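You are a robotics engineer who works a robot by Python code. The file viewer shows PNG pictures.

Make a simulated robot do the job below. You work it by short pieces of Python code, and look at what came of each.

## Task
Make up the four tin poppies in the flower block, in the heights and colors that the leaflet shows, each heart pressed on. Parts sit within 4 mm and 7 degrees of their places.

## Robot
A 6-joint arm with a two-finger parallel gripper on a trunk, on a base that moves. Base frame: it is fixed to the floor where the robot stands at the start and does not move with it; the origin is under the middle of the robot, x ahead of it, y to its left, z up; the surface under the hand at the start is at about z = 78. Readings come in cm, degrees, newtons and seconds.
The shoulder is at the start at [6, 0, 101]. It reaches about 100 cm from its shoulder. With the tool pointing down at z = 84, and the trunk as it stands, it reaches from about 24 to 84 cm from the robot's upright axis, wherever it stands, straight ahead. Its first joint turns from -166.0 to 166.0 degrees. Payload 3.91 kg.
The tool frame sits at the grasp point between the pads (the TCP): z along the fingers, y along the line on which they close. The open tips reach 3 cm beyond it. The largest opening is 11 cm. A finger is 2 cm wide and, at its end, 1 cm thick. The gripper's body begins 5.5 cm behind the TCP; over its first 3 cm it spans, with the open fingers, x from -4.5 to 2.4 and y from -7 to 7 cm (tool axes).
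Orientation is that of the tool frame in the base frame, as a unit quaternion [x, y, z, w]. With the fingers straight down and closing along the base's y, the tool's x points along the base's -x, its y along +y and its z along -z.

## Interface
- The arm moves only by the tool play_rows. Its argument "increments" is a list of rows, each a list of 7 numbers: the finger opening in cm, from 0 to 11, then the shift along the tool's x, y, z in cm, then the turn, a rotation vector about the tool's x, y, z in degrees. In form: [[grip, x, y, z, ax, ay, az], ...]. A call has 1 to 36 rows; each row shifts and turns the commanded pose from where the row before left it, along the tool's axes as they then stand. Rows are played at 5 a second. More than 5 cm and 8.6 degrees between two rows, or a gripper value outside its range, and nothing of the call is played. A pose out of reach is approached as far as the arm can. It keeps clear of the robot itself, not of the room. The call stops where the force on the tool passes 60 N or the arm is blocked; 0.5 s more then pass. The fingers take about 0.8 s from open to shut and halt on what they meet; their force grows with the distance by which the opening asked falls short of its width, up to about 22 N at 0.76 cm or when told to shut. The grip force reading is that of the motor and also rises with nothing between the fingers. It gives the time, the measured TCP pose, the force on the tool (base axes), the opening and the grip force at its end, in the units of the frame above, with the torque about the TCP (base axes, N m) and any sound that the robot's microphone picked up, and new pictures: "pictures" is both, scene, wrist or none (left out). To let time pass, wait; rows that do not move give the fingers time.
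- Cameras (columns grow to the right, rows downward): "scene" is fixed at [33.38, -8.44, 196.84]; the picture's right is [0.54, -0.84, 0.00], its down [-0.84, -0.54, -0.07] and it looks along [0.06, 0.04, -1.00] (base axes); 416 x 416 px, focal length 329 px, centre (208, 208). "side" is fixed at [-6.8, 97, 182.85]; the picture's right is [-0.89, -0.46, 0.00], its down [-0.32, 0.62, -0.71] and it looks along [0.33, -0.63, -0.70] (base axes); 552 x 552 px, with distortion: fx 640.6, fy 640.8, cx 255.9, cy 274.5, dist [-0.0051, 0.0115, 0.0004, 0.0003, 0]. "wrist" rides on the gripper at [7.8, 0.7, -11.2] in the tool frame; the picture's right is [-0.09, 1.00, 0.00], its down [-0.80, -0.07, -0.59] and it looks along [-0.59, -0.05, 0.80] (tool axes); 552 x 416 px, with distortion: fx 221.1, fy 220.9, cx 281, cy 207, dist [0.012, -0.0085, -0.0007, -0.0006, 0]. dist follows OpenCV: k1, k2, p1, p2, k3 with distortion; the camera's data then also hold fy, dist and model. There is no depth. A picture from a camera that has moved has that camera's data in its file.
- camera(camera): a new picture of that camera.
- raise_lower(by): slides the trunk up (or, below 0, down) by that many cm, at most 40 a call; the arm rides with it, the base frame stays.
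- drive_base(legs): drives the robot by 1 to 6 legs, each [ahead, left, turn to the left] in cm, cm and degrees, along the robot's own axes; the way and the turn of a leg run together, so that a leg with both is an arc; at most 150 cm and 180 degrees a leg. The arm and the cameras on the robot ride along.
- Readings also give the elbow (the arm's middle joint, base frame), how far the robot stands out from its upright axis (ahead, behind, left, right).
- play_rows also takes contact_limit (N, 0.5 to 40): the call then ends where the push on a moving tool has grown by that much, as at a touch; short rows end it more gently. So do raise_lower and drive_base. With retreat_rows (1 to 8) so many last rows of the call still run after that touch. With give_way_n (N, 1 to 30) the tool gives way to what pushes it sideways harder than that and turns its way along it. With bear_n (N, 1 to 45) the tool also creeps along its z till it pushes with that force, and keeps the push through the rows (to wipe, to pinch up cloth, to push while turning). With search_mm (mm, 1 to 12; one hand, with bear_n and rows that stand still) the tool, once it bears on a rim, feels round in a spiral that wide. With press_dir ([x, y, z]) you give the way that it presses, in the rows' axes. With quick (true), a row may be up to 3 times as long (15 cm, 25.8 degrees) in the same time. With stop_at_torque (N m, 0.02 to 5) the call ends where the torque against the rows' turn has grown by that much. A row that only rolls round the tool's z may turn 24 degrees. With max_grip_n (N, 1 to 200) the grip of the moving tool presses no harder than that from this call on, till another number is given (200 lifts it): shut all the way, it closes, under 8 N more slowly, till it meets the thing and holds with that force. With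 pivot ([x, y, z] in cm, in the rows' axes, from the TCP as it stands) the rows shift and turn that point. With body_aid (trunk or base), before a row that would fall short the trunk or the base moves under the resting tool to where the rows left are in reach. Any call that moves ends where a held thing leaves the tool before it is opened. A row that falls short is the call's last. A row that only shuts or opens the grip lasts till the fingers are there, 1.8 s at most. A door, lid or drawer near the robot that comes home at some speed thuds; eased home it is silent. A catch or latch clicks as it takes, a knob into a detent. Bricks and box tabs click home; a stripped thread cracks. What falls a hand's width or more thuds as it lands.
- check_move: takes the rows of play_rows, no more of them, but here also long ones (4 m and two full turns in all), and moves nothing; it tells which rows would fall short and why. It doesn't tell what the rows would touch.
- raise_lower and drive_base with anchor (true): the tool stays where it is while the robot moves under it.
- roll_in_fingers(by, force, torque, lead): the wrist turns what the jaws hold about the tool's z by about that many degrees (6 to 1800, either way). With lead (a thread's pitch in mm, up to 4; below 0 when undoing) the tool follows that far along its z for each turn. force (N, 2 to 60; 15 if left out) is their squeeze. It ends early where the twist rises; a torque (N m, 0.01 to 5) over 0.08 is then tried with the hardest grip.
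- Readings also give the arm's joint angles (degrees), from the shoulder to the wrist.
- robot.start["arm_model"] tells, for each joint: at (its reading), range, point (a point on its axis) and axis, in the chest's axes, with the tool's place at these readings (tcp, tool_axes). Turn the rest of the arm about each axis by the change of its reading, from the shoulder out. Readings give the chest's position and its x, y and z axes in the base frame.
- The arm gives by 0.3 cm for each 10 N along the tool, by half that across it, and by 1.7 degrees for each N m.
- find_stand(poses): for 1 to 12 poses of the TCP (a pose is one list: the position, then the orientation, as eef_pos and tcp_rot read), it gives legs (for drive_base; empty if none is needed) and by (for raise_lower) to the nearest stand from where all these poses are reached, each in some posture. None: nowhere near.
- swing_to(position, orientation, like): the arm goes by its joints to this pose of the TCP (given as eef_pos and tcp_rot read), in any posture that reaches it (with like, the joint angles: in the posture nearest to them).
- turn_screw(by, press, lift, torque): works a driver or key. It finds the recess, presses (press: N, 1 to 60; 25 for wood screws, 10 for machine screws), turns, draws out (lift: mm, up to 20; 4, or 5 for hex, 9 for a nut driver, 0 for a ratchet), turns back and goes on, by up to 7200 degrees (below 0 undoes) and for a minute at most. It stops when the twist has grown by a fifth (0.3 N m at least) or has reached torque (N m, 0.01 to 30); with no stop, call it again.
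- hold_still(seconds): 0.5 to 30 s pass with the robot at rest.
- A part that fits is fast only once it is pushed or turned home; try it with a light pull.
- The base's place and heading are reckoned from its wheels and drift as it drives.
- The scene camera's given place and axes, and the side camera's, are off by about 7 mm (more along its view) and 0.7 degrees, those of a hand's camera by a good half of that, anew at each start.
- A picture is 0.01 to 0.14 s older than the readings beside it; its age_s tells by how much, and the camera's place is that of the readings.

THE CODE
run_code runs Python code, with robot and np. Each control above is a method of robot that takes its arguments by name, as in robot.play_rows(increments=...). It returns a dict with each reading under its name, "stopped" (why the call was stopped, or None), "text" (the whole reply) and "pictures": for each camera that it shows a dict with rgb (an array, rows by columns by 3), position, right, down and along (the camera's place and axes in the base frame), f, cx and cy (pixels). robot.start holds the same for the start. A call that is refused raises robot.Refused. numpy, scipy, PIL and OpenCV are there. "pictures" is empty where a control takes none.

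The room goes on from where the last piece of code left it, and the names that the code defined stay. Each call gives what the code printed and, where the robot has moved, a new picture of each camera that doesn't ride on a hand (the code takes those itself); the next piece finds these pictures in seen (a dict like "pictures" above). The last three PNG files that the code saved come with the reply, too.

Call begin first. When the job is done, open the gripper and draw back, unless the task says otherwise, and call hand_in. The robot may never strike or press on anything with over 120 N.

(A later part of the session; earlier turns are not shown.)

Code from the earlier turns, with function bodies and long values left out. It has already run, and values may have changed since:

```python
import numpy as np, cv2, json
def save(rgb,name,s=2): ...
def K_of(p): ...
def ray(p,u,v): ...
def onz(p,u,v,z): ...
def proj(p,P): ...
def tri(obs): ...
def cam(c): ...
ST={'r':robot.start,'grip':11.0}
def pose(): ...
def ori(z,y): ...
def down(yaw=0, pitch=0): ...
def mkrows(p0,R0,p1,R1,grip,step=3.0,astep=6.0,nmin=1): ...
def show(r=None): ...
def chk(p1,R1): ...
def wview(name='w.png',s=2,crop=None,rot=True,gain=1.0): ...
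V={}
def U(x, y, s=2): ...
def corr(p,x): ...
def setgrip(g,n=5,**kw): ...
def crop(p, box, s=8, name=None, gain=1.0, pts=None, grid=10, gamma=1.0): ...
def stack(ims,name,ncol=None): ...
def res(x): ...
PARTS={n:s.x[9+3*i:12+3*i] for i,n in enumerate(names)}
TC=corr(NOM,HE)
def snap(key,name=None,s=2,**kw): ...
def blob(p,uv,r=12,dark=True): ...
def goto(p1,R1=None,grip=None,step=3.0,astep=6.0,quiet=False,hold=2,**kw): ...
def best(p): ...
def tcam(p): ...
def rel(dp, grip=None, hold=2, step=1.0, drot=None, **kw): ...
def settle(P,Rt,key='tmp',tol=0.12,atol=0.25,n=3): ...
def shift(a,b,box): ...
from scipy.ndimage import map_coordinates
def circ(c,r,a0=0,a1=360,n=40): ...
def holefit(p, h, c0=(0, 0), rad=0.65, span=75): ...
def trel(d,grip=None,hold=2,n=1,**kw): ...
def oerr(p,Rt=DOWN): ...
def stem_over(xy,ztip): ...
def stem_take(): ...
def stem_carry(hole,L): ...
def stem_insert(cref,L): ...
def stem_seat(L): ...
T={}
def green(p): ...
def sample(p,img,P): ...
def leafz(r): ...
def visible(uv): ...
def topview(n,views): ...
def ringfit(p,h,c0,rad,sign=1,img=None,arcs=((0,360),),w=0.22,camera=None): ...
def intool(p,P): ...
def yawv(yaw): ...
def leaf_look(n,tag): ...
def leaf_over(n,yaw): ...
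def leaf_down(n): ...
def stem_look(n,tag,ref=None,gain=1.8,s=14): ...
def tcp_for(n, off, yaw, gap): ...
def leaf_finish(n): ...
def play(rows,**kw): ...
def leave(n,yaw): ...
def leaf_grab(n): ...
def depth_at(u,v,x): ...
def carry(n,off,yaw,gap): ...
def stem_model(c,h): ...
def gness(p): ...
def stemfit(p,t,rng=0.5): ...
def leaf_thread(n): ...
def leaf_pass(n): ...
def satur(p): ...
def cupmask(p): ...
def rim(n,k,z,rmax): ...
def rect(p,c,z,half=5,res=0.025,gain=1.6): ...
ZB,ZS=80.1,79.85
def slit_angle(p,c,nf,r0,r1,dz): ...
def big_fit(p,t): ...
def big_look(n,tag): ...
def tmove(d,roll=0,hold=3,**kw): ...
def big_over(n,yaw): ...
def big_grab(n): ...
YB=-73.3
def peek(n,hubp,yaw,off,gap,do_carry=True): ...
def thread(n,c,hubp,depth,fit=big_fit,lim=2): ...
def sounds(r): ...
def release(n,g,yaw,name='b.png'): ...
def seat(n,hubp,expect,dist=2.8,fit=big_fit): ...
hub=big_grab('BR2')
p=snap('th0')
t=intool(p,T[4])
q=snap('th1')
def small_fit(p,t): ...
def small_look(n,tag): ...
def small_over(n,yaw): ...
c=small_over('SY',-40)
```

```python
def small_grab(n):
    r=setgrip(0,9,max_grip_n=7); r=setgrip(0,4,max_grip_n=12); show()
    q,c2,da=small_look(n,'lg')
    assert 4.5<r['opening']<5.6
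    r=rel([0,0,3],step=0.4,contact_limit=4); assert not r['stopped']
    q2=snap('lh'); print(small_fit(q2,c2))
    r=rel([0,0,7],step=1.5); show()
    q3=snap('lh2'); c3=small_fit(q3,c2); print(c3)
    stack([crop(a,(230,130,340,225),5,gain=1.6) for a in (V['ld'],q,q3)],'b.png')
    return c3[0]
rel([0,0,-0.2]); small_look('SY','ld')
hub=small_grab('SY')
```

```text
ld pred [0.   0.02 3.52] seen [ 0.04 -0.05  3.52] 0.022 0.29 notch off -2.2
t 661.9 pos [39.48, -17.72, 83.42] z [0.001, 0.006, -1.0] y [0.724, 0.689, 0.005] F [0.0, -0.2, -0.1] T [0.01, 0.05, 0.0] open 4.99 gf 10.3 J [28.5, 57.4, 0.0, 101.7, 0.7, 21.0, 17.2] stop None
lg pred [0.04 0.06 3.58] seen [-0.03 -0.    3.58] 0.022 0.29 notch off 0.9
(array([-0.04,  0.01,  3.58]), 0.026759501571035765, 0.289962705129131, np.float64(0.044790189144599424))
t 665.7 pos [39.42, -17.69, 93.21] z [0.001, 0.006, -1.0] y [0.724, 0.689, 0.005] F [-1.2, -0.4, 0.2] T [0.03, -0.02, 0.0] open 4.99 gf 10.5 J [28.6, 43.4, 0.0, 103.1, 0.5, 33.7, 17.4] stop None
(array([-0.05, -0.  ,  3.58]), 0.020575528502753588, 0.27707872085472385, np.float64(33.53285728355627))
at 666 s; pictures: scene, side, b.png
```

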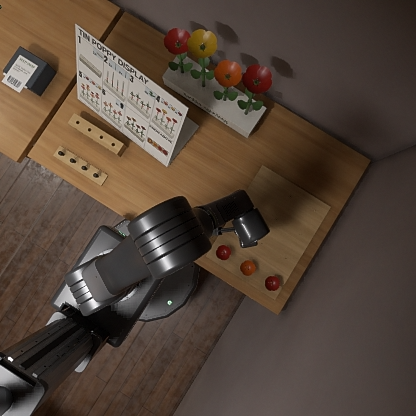

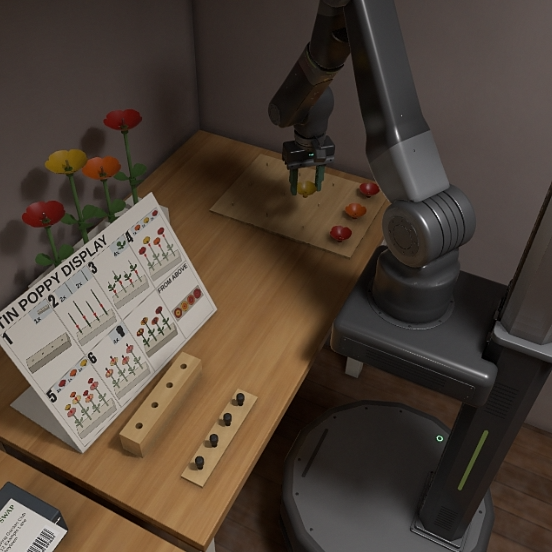

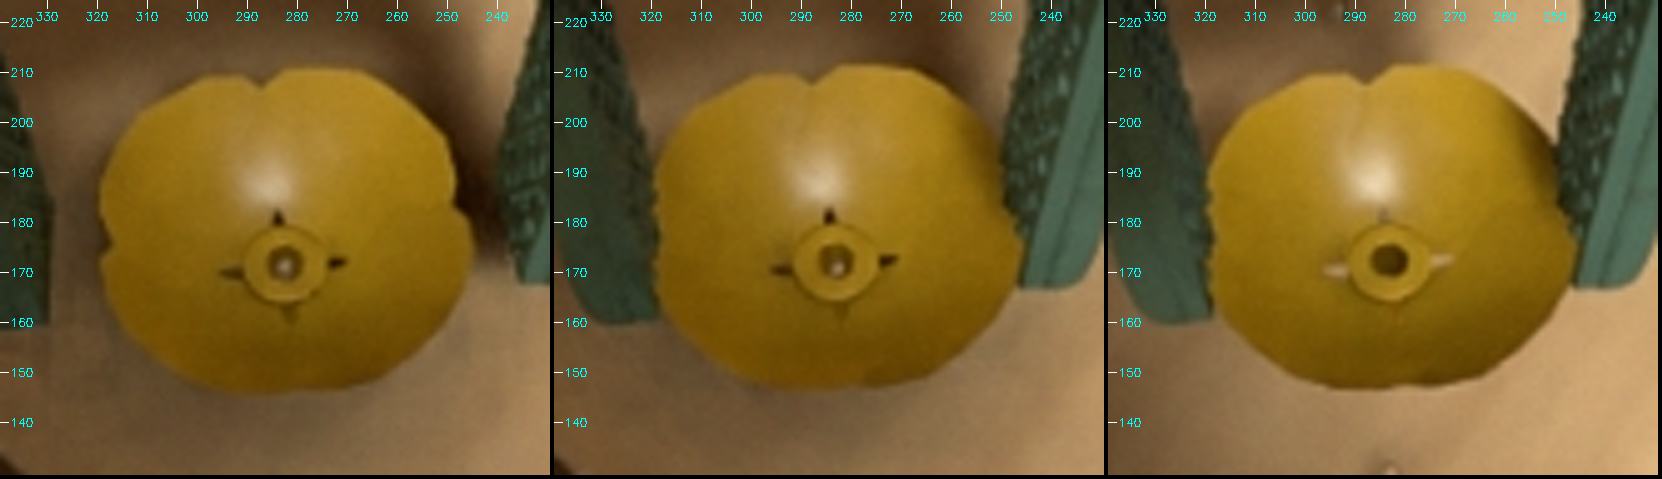

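```python
YS=-91.3; HS=1.3
def peek2(n,hubp,yaw,off,gap,do_carry=True):
    if do_carry: carry(n,hubp,yaw,gap)
    p0=snap('pk0'); t0=intool(p0,T[n]); print('above: pred',t0,oerr(p0,down(yaw)))
    trel([t0[0]-hubp[0]-off,t0[1]-hubp[1],t0[2]-hubp[2]-gap],n=3,hold=3,contact_limit=3); show()
    return look2(n)
def look2(n):
    p=snap('pk1'); t=intool(p,T[n]); cb=big_fit(p,t+[0,0,1.95])
    print('pred',t,'big hub',cb[:3])
    c=np.array([*cb[0][:2],t[2]]); uv=proj(TC,c)
    im=crop(p,(uv[0]-18,uv[1]-24,uv[0]+18,uv[1]+14),18,gain=2.2,grid=2,pts=[(proj(TC,circ(c,.225,n=16)),(0,255,255),1),(proj(TC,c),(0,255,255),2),(proj(TC,circ(cb[0],.78)),(255,255,255),1)])
    stack([im,crop(p,(215,80,355,220),5,gain=1.8)],'a.png')
    return c
c=peek2(1,hub,YS,2.0,HS+0.9)
```

```text
t 677.9 pos [75.58, 28.64, 108.73] z [-0.0, -0.003, -1.0] y [1.0, -0.02, 0.0] F [0.3, 0.3, -1.0] T [0.01, 0.01, 0.03] open 4.99 gf 10.5 J [-21.8, 63.7, 0.0, 28.2, -0.2, 88.1, 112.9] stop None
above: pred [0.11 0.08 5.84] [-0.24  0.04  0.2 ]
t 679.3 pos [75.66, 26.88, 108.47] z [-0.003, -0.003, -1.0] y [1.0, -0.02, -0.003] F [-1.1, 0.8, 1.0] T [0.0, 0.01, -0.02] open 4.99 gf 11.2 J [-20.5, 63.0, 0.0, 29.9, -0.2, 87.2, 111.6] stop None
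pred [ 1.84 -0.07  5.63] big hub (array([ 1.75, -0.03,  7.58]), 0.028556195460437764, 0.7880900904373384)
at 679 s; pictures: scene, side, a.png
```

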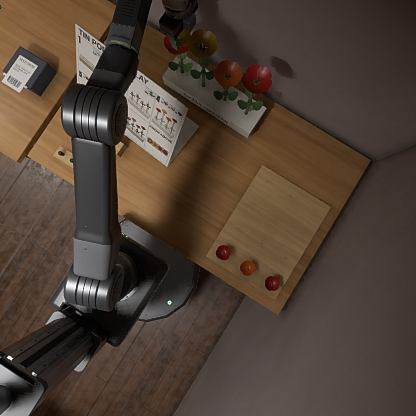

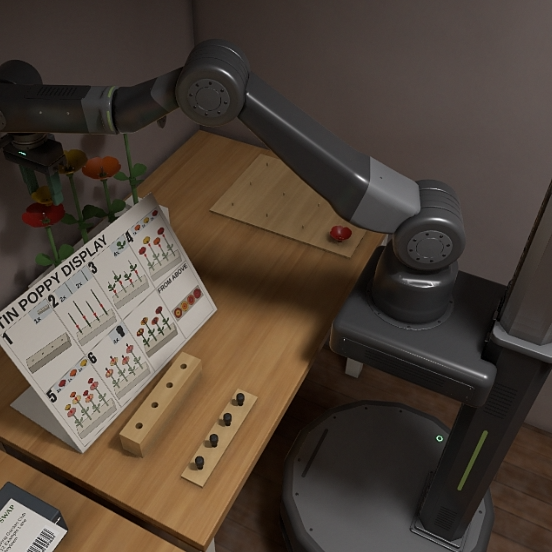

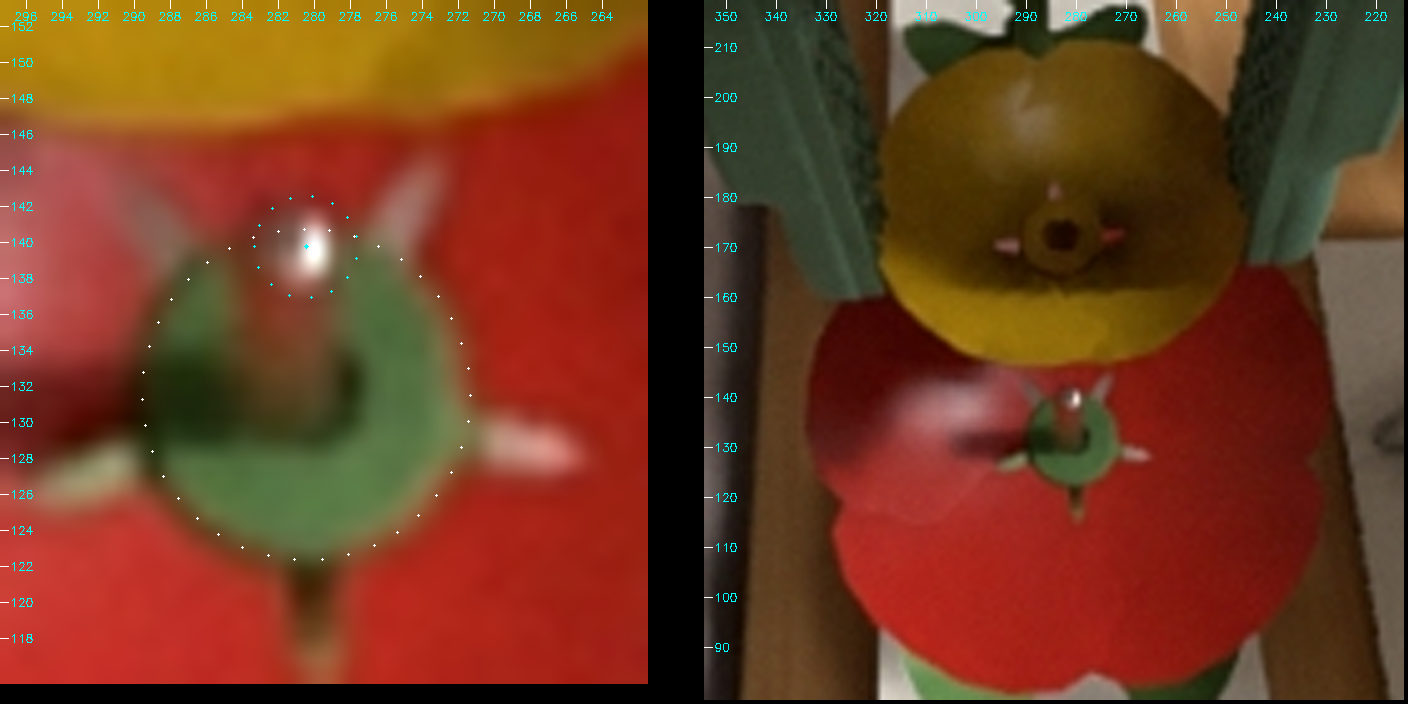

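```python
hub=np.array([-0.04,0.0,3.56])
def thread2(n,c,hubp,depth=0.0,lim=2):
    trel([c[0]-hubp[0],c[1]-hubp[1],0],n=3,hold=3)
    p=snap('th0'); t=intool(p,T[n]); print('pred over',t,'hub',hubp)
    z=(t[2]+c[2])/2
    r=rel([0,0,-(z-hubp[2]-depth)],step=0.12,contact_limit=lim); show()
    q=snap('th1'); print('pred',intool(q,T[n]))
    stack([crop(a,(235,125,335,220),7,gain=2) for a in (p,q)],'a.png')
    return r
r=thread2(1,np.array([1.76,0.03,5.63]),hub)
```

```text
pred over [ 0.04 -0.16  5.8 ] hub [-0.04  0.    3.56]
t 684.8 pos [75.81, 28.8, 106.39] z [-0.003, -0.003, -1.0] y [1.0, -0.02, -0.003] F [0.0, 0.1, -0.7] T [-0.03, 0.01, 0.0] open 4.99 gf 10.4 J [-21.8, 65.0, 0.0, 29.2, -0.2, 85.8, 113.0] stop None
pred [ 0.02 -0.11  3.57]
at 685 s; pictures: scene, side, a.png
```

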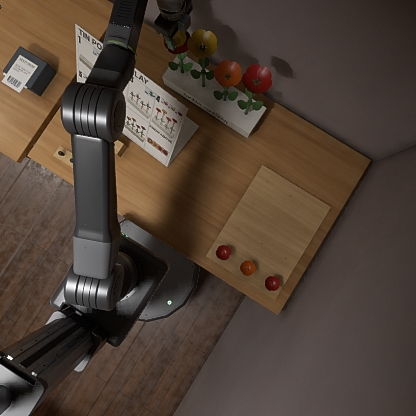

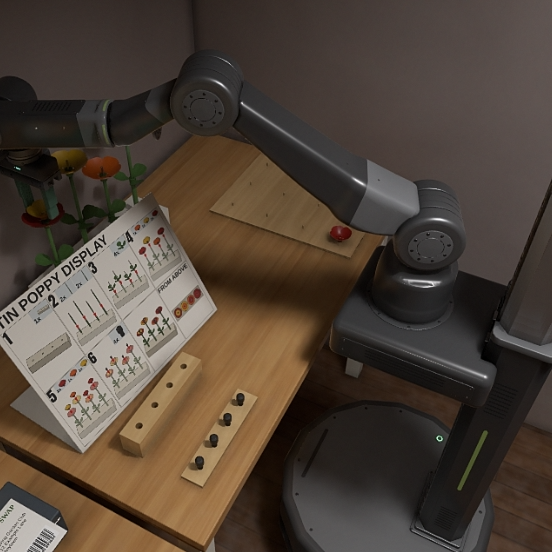

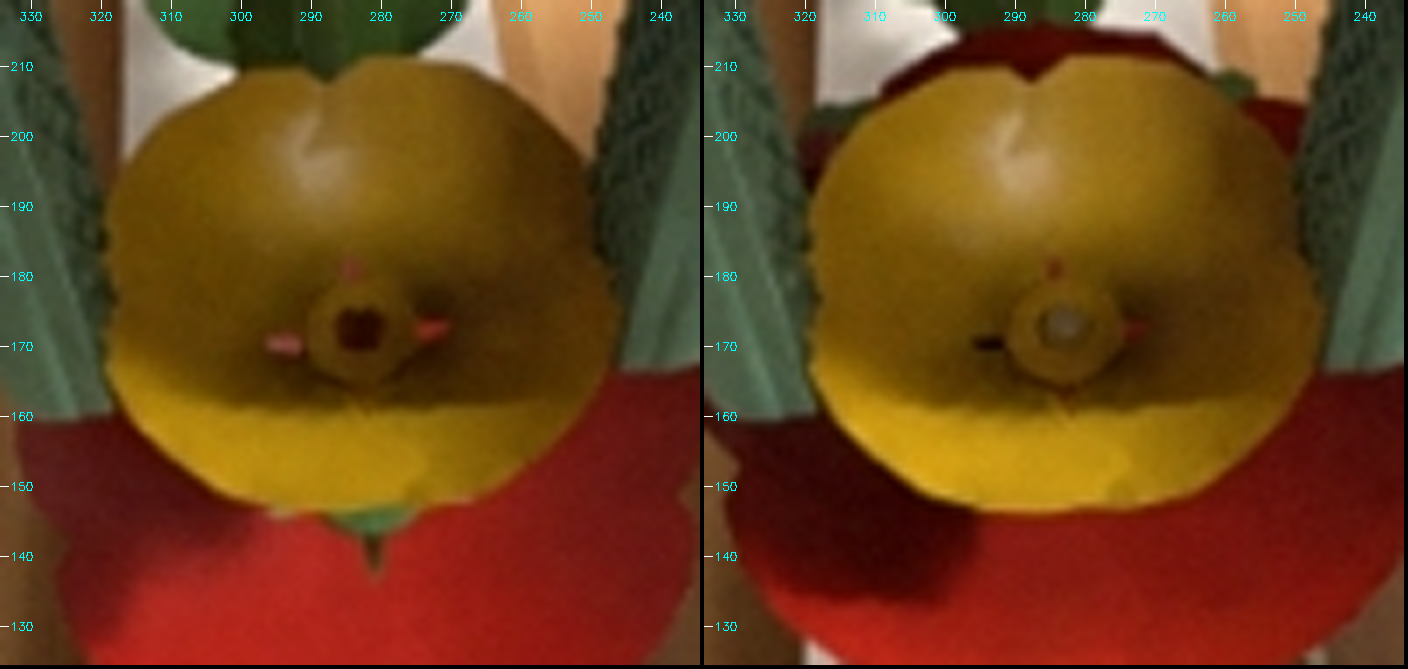

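```python
def seat2(n,hubp):
    r=rel([0,0,-1.2],step=0.08,contact_limit=2); show()
    q=snap('se1'); t=intool(q,T[n]); print('tip above hub',hubp[2]-t[2])
    return q,hubp[2]-t[2]
q,d=seat2(1,hub)
rel([0,0,0.12]); setgrip(5.5,5); show(); a=snap('rel')
rel([0,0,4],step=0.8,contact_limit=3); show(); b=snap('rel2')
stack([crop(x,(215,105,355,235),4.5,gain=1.8) for x in (q,a,b)],'b.png')
```

```text
t 688.1 pos [75.93, 28.71, 105.72] z [-0.003, -0.006, -1.0] y [1.0, -0.02, -0.003] F [-0.6, -0.2, 0.9] T [-0.03, -0.01, 0.01] open 4.99 gf 10.7 J [-21.8, 65.4, 0.0, 29.8, -0.2, 84.9, 113.0] stop stopped in row 14: the force on the tool changed by as much as was asked; the commanded pose now lies on the row's line, as far along as the tool got
tip above hub 0.7621498403910558
t 690.4 pos [75.85, 28.76, 105.86] z [-0.003, -0.006, -1.0] y [1.0, -0.02, -0.003] F [-0.9, -0.2, 2.3] T [-0.01, 0.01, 0.03] open 5.43 gf 0.0 J [-21.8, 65.3, 0.0, 29.7, -0.2, 85.1, 112.9] stop None
t 692.6 pos [75.84, 28.74, 109.76] z [-0.003, -0.006, -1.0] y [1.0, -0.02, -0.003] F [-0.2, -1.0, -0.5] T [-0.01, -0.02, -0.02] open 5.47 gf 0.1 J [-21.8, 63.8, 0.0, 26.4, -0.2, 90.0, 112.9] stop None
at 693 s; pictures: scene, side, b.png
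```

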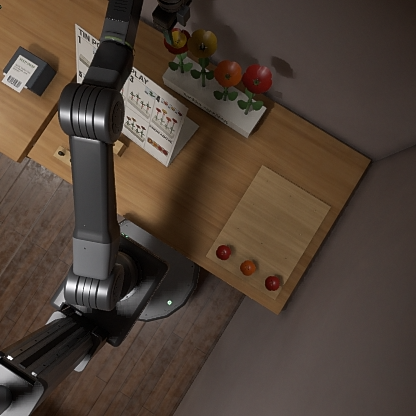

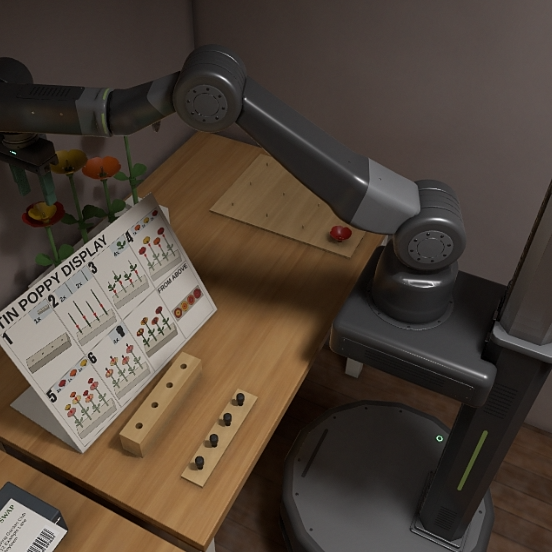

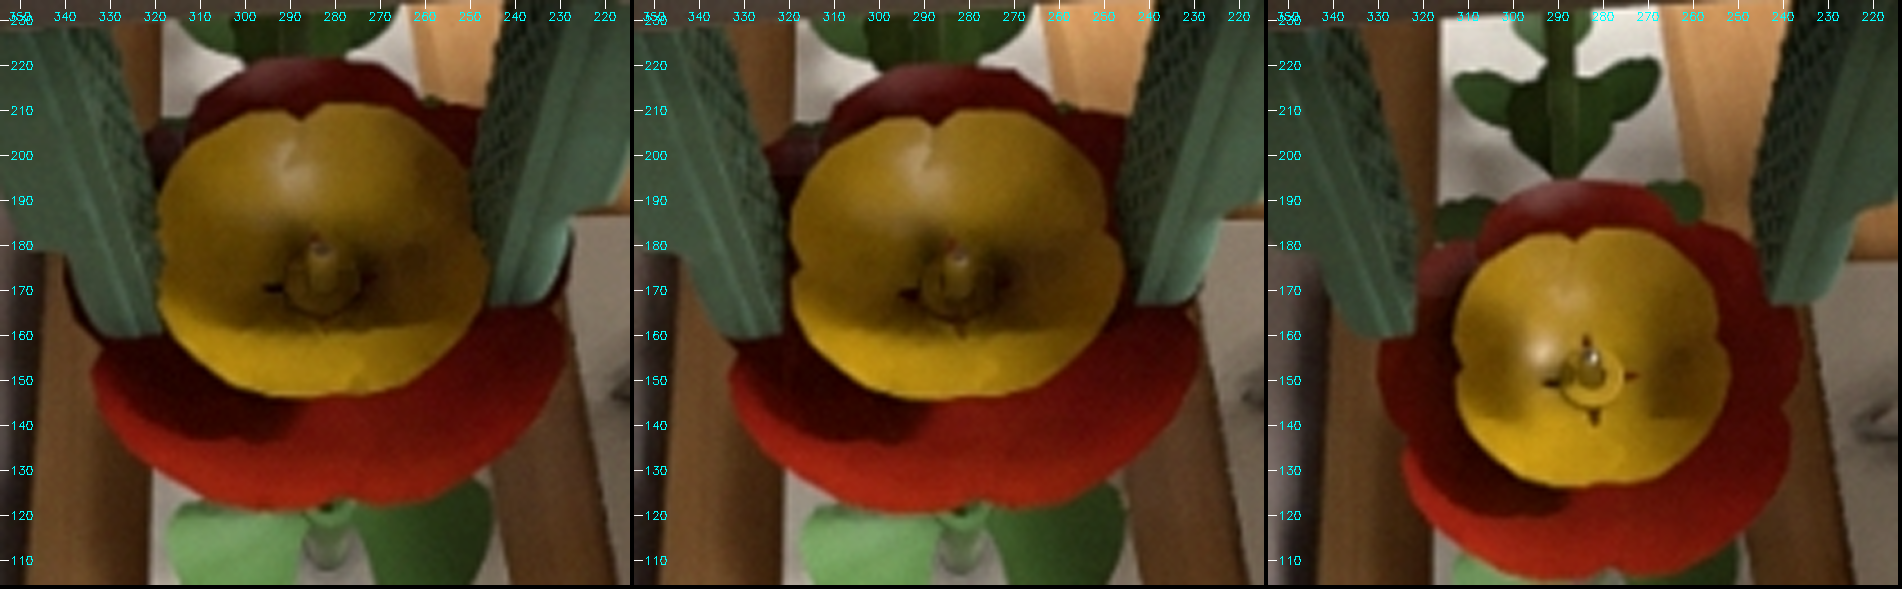

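```python
def trunk(by):
    r=robot.raise_lower(by=by); ST['r']=r; print('trunk',r['trunk travel left (down, up)'],r['eef_pos'],r['stopped'])
def base_slit(p,c,nf,z,r0,r1):
    a=np.radians(np.arange(0,360,3)); g=p['rgb'].astype(float).max(2); acc=0
    for r_ in np.linspace(r0,r1,5):
        uv=proj(p,np.c_[c[0]+r_*np.cos(a),c[1]+r_*np.sin(a),np.full(len(a),z)]); v=np.log(map_coordinates(g,[uv[:,1],uv[:,0]],order=1)+5)
        acc+=((v.mean()-v)*np.exp(1j*nf*a)).sum()
    return np.degrees(np.angle(acc))/nf
for n in ['SR1','SO','SR2']: print(n,[round(base_slit(V[k],PARTS[n],4,79.85,0.72,0.9),1) for k in ('u2','c8')])
leave(1,YS)
goto([42,-16,112],down(-30),quiet=True)
trunk(-10)
```

```text
SR1 [np.float64(0.5), np.float64(7.6)]
SO [np.float64(-19.3), np.float64(-21.0)]
SR2 [np.float64(28.8), np.float64(31.7)]
trunk [-43.5, 10.5] [41.88, -16.03, 101.93] None
at 704 s; pictures: scene, side
```

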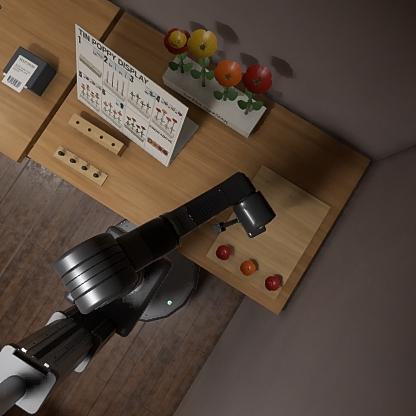

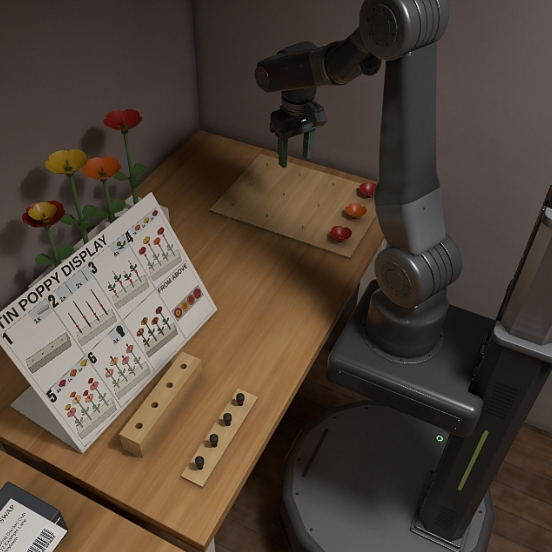

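```python
def small_over(n,yaw):
    P=np.array([*PARTS[n][:2],0])
    goto(P+[0,0,92],down(yaw),grip=6.4,quiet=True)
    goto(P+[0,0,86.0],down(yaw))
    p,c,da=small_look(n,'lo'); assert abs(da)<15; tmove([c[0],c[1],0],da if abs(da)>1 else 0)
    p,c,da=small_look(n,'lo2')
    if abs(da)>2: tmove([c[0],c[1],0],da); p,c,da=small_look(n,'lo2')
    r=rel([0,0,83.42-best(p)[0][2]],step=0.4,contact_limit=2.5); show(); assert not r['stopped']
    p,c,da=small_look(n,'ld')
    if abs(c[1])>0.04 or abs(c[0])>0.08:
        tmove([c[0],c[1],0]); p,c,da=small_look(n,'ld')
    crop(p,(215,120,355,225),7,'a.png',gain=1.6,pts=[(proj(TC,circ(c,.29)),(255,255,255),1)])
    return c
c=small_over('SR1',4)
assert abs(c[0])<0.15 and abs(c[1])<0.12
hub=small_grab('SR1')
```

```text
t 707.1 pos [29.47, -17.72, 86.03] z [-0.002, -0.004, -1.0] y [-0.072, 0.997, -0.004] F [0.3, -0.7, -0.7] T [-0.02, 0.0, 0.01] open 6.35 gf 0.0 J [36.2, 34.7, 0.0, 115.5, -0.4, 29.6, -40.1] stop None
lo pred [ 0.04 -0.01  6.17] seen [ 0.15 -0.06  6.17] 0.026 0.308 notch off -2.4
lo2 pred [-0.1   0.08  6.05] seen [0.1  0.04 6.05] 0.031 0.305 notch off -0.4
t 710.2 pos [29.54, -17.74, 83.55] z [-0.002, -0.002, -1.0] y [-0.12, 0.993, -0.002] F [0.5, 0.4, -0.9] T [-0.01, 0.0, 0.0] open 6.35 gf 0.1 J [36.6, 38.7, 0.0, 115.7, -0.3, 25.4, -43.1] stop None
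ld pred [-0.    0.06  3.68] seen [0.09 0.12 3.68] 0.025 0.308 notch off 0.6
ld pred [-0.13 -0.04  3.67] seen [-0.04 -0.04  3.67] 0.039 0.314 notch off 0.6
t 715.6 pos [29.29, -17.77, 83.47] z [-0.002, -0.004, -1.0] y [-0.118, 0.993, -0.004] F [-0.3, 0.1, 0.1] T [0.0, -0.01, 0.01] open 4.97 gf 10.2 J [36.5, 38.7, 0.0, 116.1, -0.3, 25.1, -43.1] stop None
lg pred [-0.13 -0.03  3.63] seen [-0.01  0.02  3.63] 0.033 0.315 notch off -0.5
(array([-0.07,  0.04,  3.63]), 0.034220536968512856, 0.2663185012132721, np.float64(-0.9616936951805499))
t 719.5 pos [29.32, -17.81, 93.47] z [-0.004, -0.004, -1.0] y [-0.118, 0.993, -0.004] F [0.3, 0.5, -0.6] T [0.0, 0.0, 0.03] open 4.97 gf 10.3 J [36.6, 23.5, 0.0, 112.8, -0.2, 43.7, -43.3] stop None
(array([-0.07,  0.02,  3.63]), 0.035957456437004966, 0.26119160221549376, np.float64(-37.04215837034305))
at 719 s; pictures: scene, side, a.png, b.png
```

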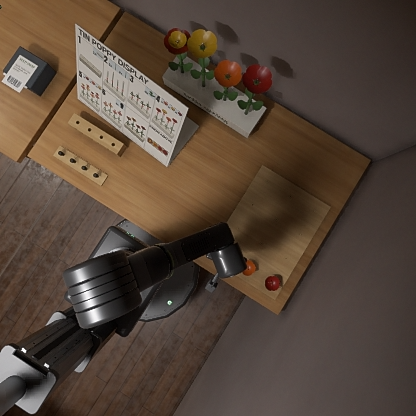

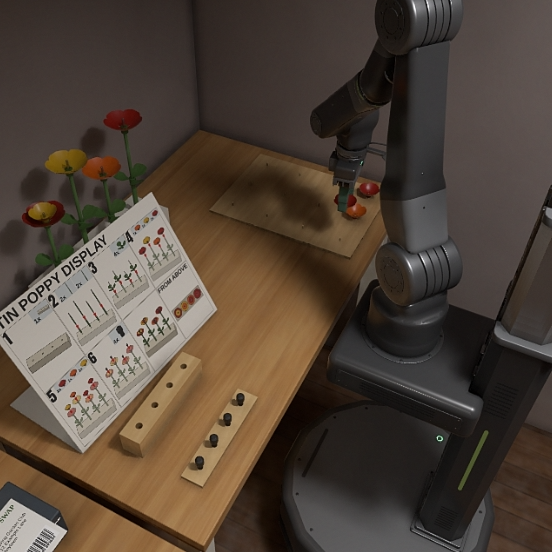

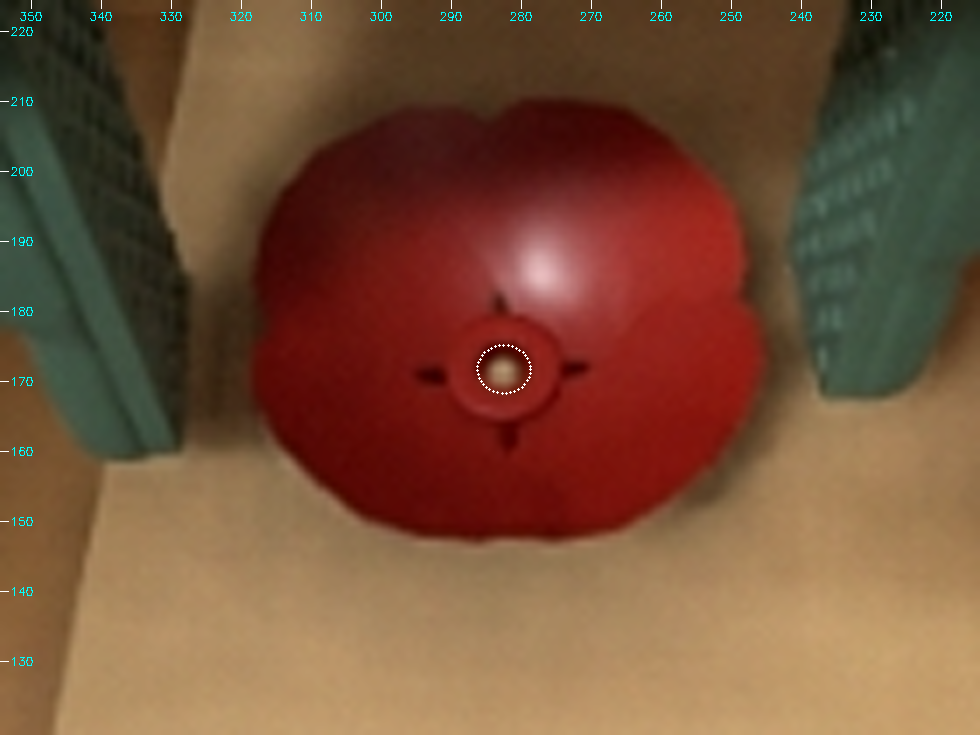

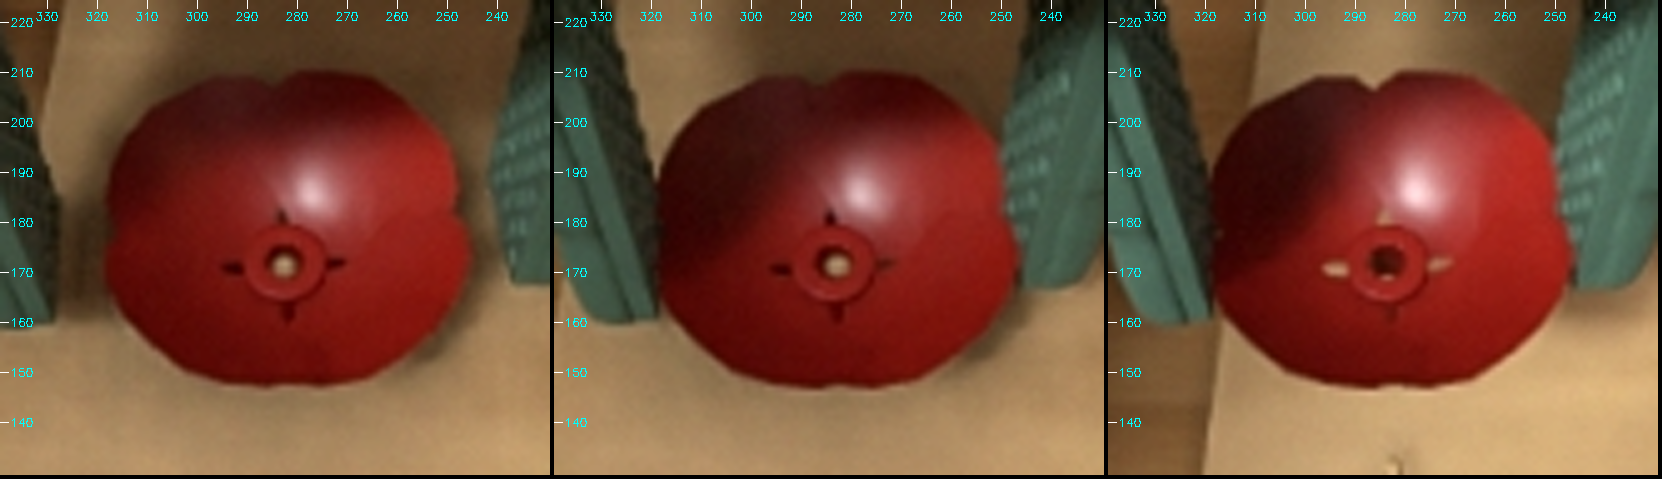

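```python
hub=np.array([-0.02,0.02,3.63])
trunk(10)
goto([42,-16,106],down(-30),quiet=True)
c=peek2(3,hub,YS,2.0,HS+0.8)
```

```text
trunk [-53.5, 0.5] [29.34, -17.66, 103.51] None
t 732.0 pos [75.4, 10.6, 108.72] z [-0.0, -0.003, -1.0] y [1.0, -0.023, 0.0] F [0.2, -0.7, 0.3] T [0.01, 0.0, -0.03] open 4.97 gf 10.5 J [-7.7, 57.8, 0.0, 39.9, -0.1, 82.1, 98.9] stop None
above: pred [ 0.06 -0.05  5.84] [-0.17 -0.09  0.07]
t 733.5 pos [74.98, 8.75, 108.59] z [-0.0, -0.003, -1.0] y [1.0, -0.023, 0.0] F [-0.2, 0.1, -0.1] T [-0.03, -0.01, -0.02] open 4.97 gf 10.6 J [-6.2, 57.6, 0.0, 40.5, -0.1, 81.8, 97.4] stop None
pred [2.05 0.21 5.76] big hub (array([1.91, 0.1 , 7.71]), 0.05009124467791725, 0.7644512271231807)
at 734 s; pictures: scene, side, a.png
```

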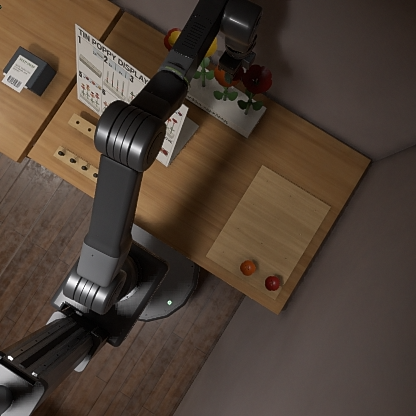

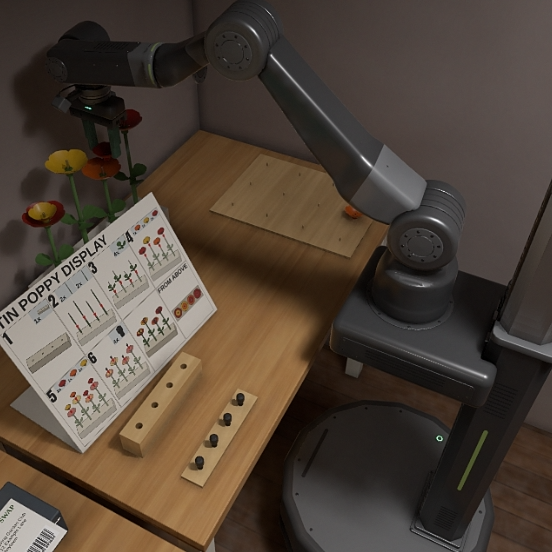

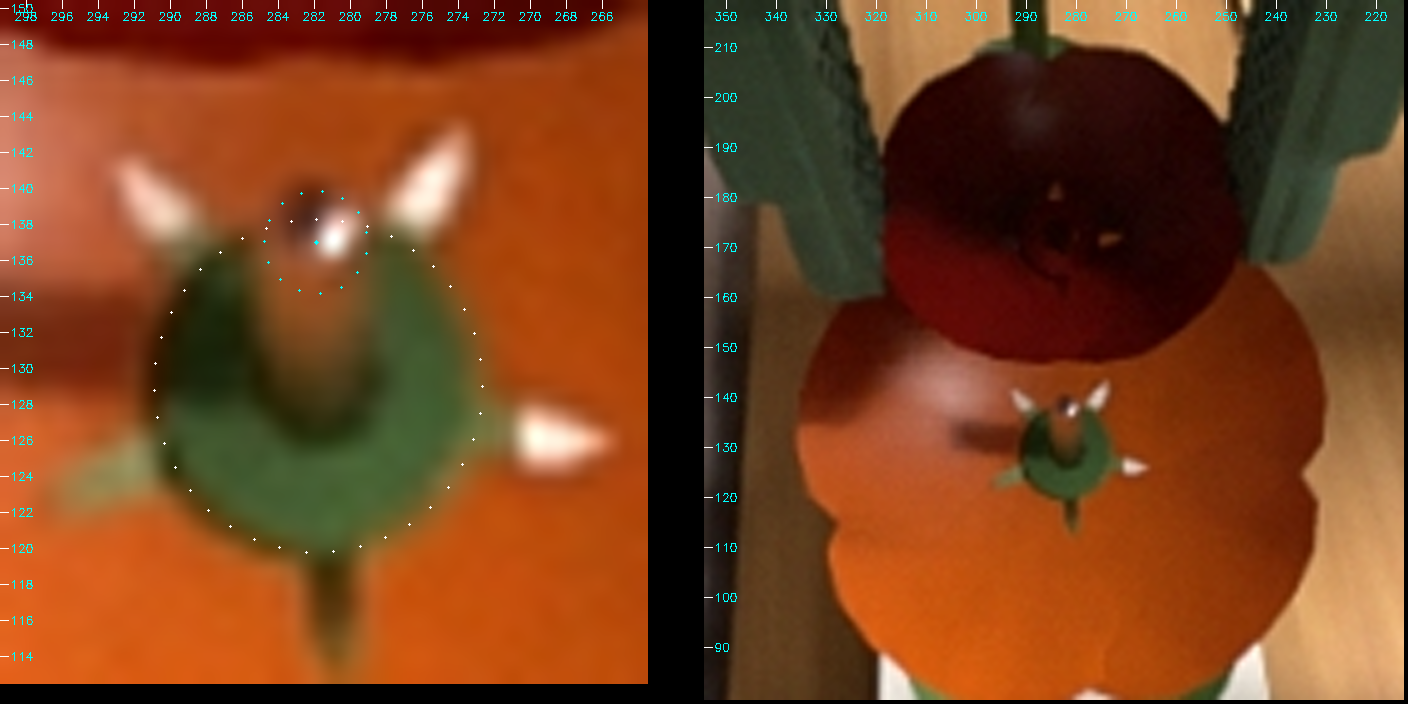

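```python
r=thread2(3,np.array([1.89,0.12,5.76]),hub)
```

```text
pred over [0.06 0.02 5.61] hub [-0.02  0.02  3.63]
t 737.2 pos [75.14, 10.54, 107.84] z [-0.0, -0.003, -1.0] y [1.0, -0.023, 0.0] F [-1.4, 0.5, -0.1] T [0.01, -0.01, -0.01] open 4.97 gf 10.1 J [-7.7, 58.2, 0.0, 40.5, -0.1, 81.1, 98.9] stop stopped in row 9: the force on the tool changed by as much as was asked; the commanded pose now lies on the row's line, as far along as the tool got
pred [0.2  0.01 5.01]
at 737 s; pictures: scene, side, a.png
```

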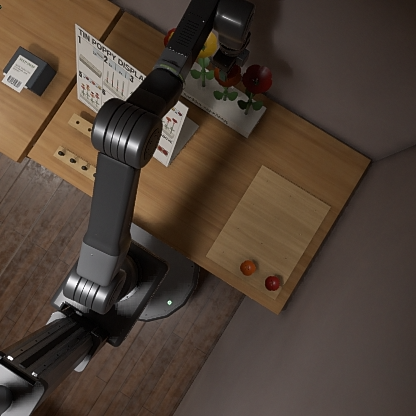

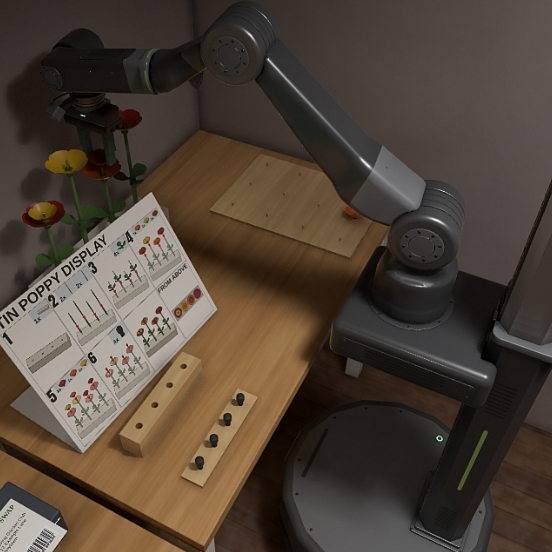

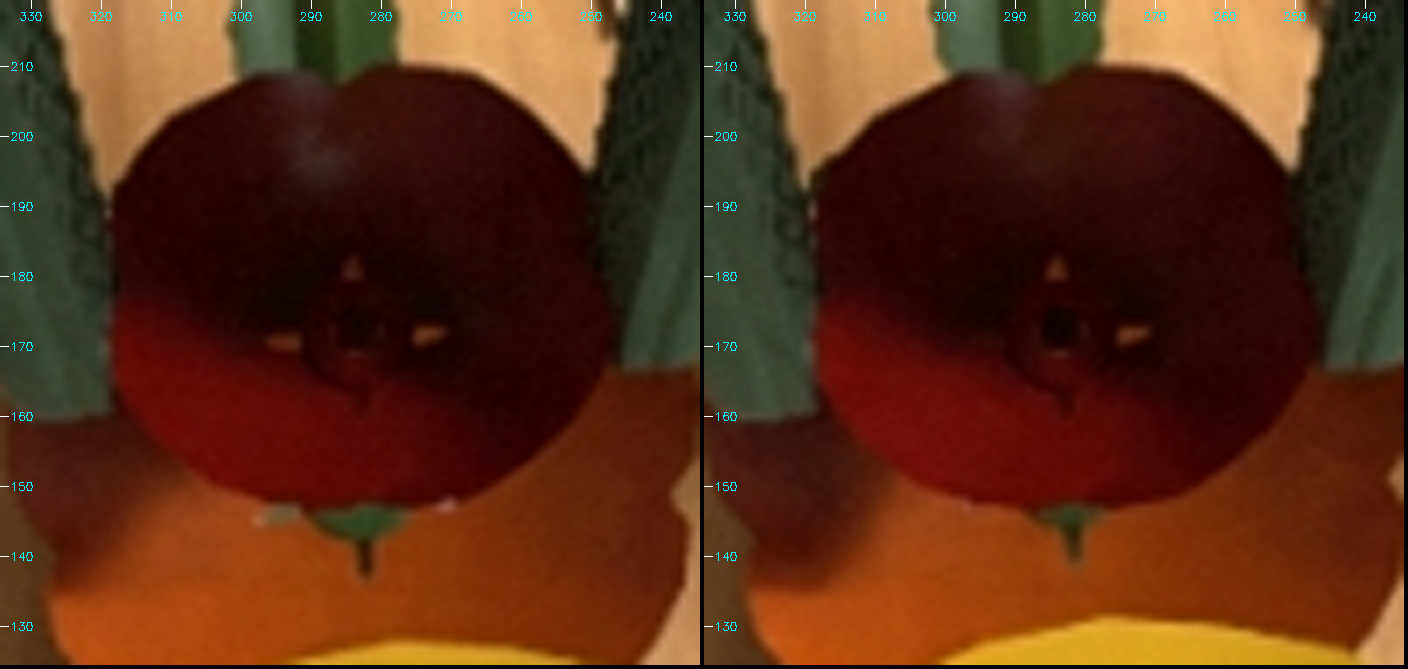

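```python
rel([0,0,0.5]); trel([0.08,0.04,0],hold=3)
p=snap('th0'); t=intool(p,T[3]); print(t, ringfit(p,t[2]+1.95,t,0.78,-1,img=gness(p),arcs=((-35,35),),w=0.15))
r=rel([0,0,-(t[2]-hub[2])],step=0.12,contact_limit=2); show()
q=snap('th1'); print(intool(q,T[3]))
stack([crop(a,(235,125,335,220),7,gain=2.5) for a in (p,q)],'a.png')
```

```text
[0.09 0.03 5.42] (array([ 0.05, -0.07]), 0.024341718131221855, 0.7786318099779966)
t 742.4 pos [75.41, 10.55, 106.69] z [-0.0, -0.003, -1.0] y [1.0, -0.023, 0.0] F [0.5, -0.3, 0.1] T [-0.03, 0.0, 0.01] open 4.97 gf 10.4 J [-7.8, 59.0, 0.0, 41.2, -0.1, 79.6, 99.0] stop None
[ 0.04 -0.16  3.75]
at 742 s; pictures: scene, side, a.png
```

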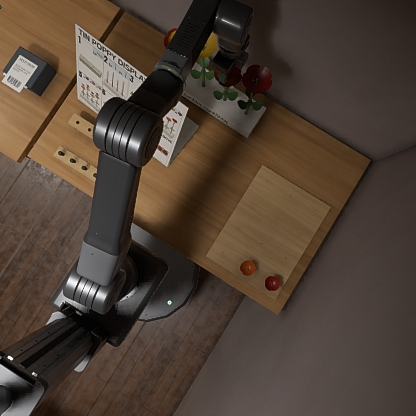

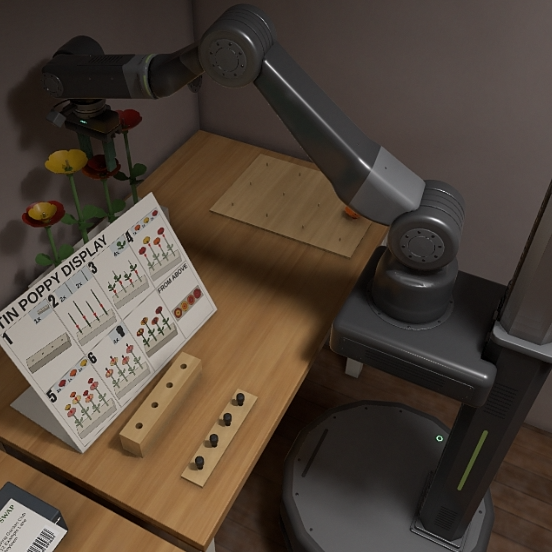

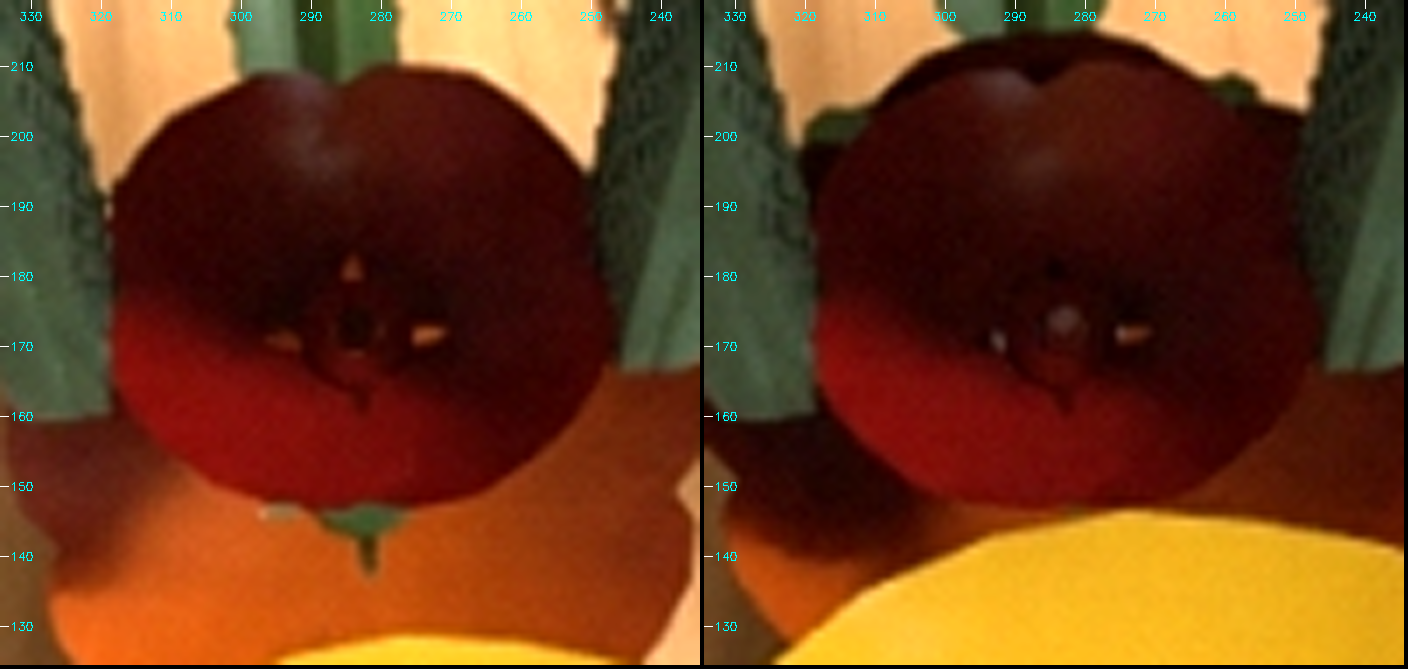

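```python
def finish2(n,hubp):
    q,d=seat2(n,hubp); assert 0.5<d<1.0
    rel([0,0,0.12]); setgrip(5.5,5); a=snap('rel')
    rel([0,0,4],step=0.8,contact_limit=3); show(); b=snap('rel2')
    stack([crop(x,(215,105,355,235),4.5,gain=1.8) for x in (q,a,b)],'c.png')
finish2(3,hub)
leave(3,YS)
goto([42,-16,112],down(-30),quiet=True)
trunk(-10)
c=small_over('SO',-19)
assert abs(c[0])<0.15 and abs(c[1])<0.12
hub=small_grab('SO')
```

```text
t 745.7 pos [75.43, 10.62, 105.86] z [-0.0, -0.003, -1.0] y [1.0, -0.023, 0.0] F [-0.8, -0.2, 0.6] T [0.01, 0.04, 0.0] open 4.97 gf 10.0 J [-7.7, 59.4, 0.0, 41.5, -0.1, 78.9, 98.9] stop stopped in row 14: the force on the tool changed by as much as was asked; the commanded pose now lies on the row's line, as far along as the tool got
tip above hub 0.6546047261419816
t 750.7 pos [75.39, 10.67, 109.97] z [0.001, -0.001, -1.0] y [1.0, -0.023, 0.001] F [0.3, 0.2, -0.3] T [-0.03, 0.0, 0.01] open 5.51 gf 0.1 J [-7.7, 57.3, 0.0, 38.8, 0.0, 83.7, 98.9] stop None
trunk [-43.5, 10.5] [41.96, -15.87, 102.09] None
t 763.1 pos [29.66, -27.72, 85.86] z [-0.004, 0.001, -1.0] y [0.326, 0.946, -0.001] F [0.4, 0.9, -0.3] T [-0.03, 0.0, -0.01] open 6.38 gf 0.0 J [47.4, 40.5, 0.0, 102.1, -0.1, 37.4, -28.2] stop None
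lo pred [0.16 0.02 6.07] seen [ 0.16 -0.14  6.07] 0.02 0.296 notch off -0.9
lo2 pred [-0.    0.05  6.15] seen [0.03 0.04 6.15] 0.018 0.287 notch off -0.6
t 766.0 pos [29.49, -27.83, 83.41] z [-0.004, 0.001, -1.0] y [0.326, 0.946, -0.001] F [-0.8, -0.1, 0.0] T [-0.02, 0.0, 0.0] open 6.38 gf 0.1 J [47.8, 43.9, 0.0, 102.4, -0.2, 33.7, -28.6] stop None
ld pred [0.05 0.15 3.55] seen [0.01 0.09 3.55] 0.017 0.296 notch off 1.4
ld pred [-0.06 -0.05  3.51] seen [ 0.03 -0.05  3.51] 0.012 0.29 notch off 0.2
t 771.0 pos [29.49, -27.65, 83.32] z [-0.004, 0.001, -1.0] y [0.326, 0.946, -0.001] F [0.1, 0.4, -0.1] T [-0.01, 0.0, -0.02] open 4.94 gf 10.4 J [47.6, 43.8, 0.0, 102.5, -0.1, 33.7, -28.5] stop None
lg pred [-0.06 -0.02  3.49] seen [-0.02  0.01  3.49] 0.02 0.296 notch off 0.0
(array([-0.04,  0.01,  3.49]), 0.015293915733195442, 0.29016729135716723, np.float64(1.3018480441381044))
t 775.0 pos [29.39, -27.76, 93.35] z [-0.004, 0.001, -1.0] y [0.326, 0.946, -0.001] F [0.5, 0.4, 0.2] T [0.01, -0.02, 0.0] open 4.94 gf 10.5 J [47.7, 31.5, 0.0, 99.9, -0.1, 48.6, -28.6] stop None
(array([-0.04,  0.01,  3.49]), 0.019727845382644695, 0.29008794998505893, np.float64(10.888475130035758))
at 775 s; pictures: scene, side, c.png, a.png, b.png
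```

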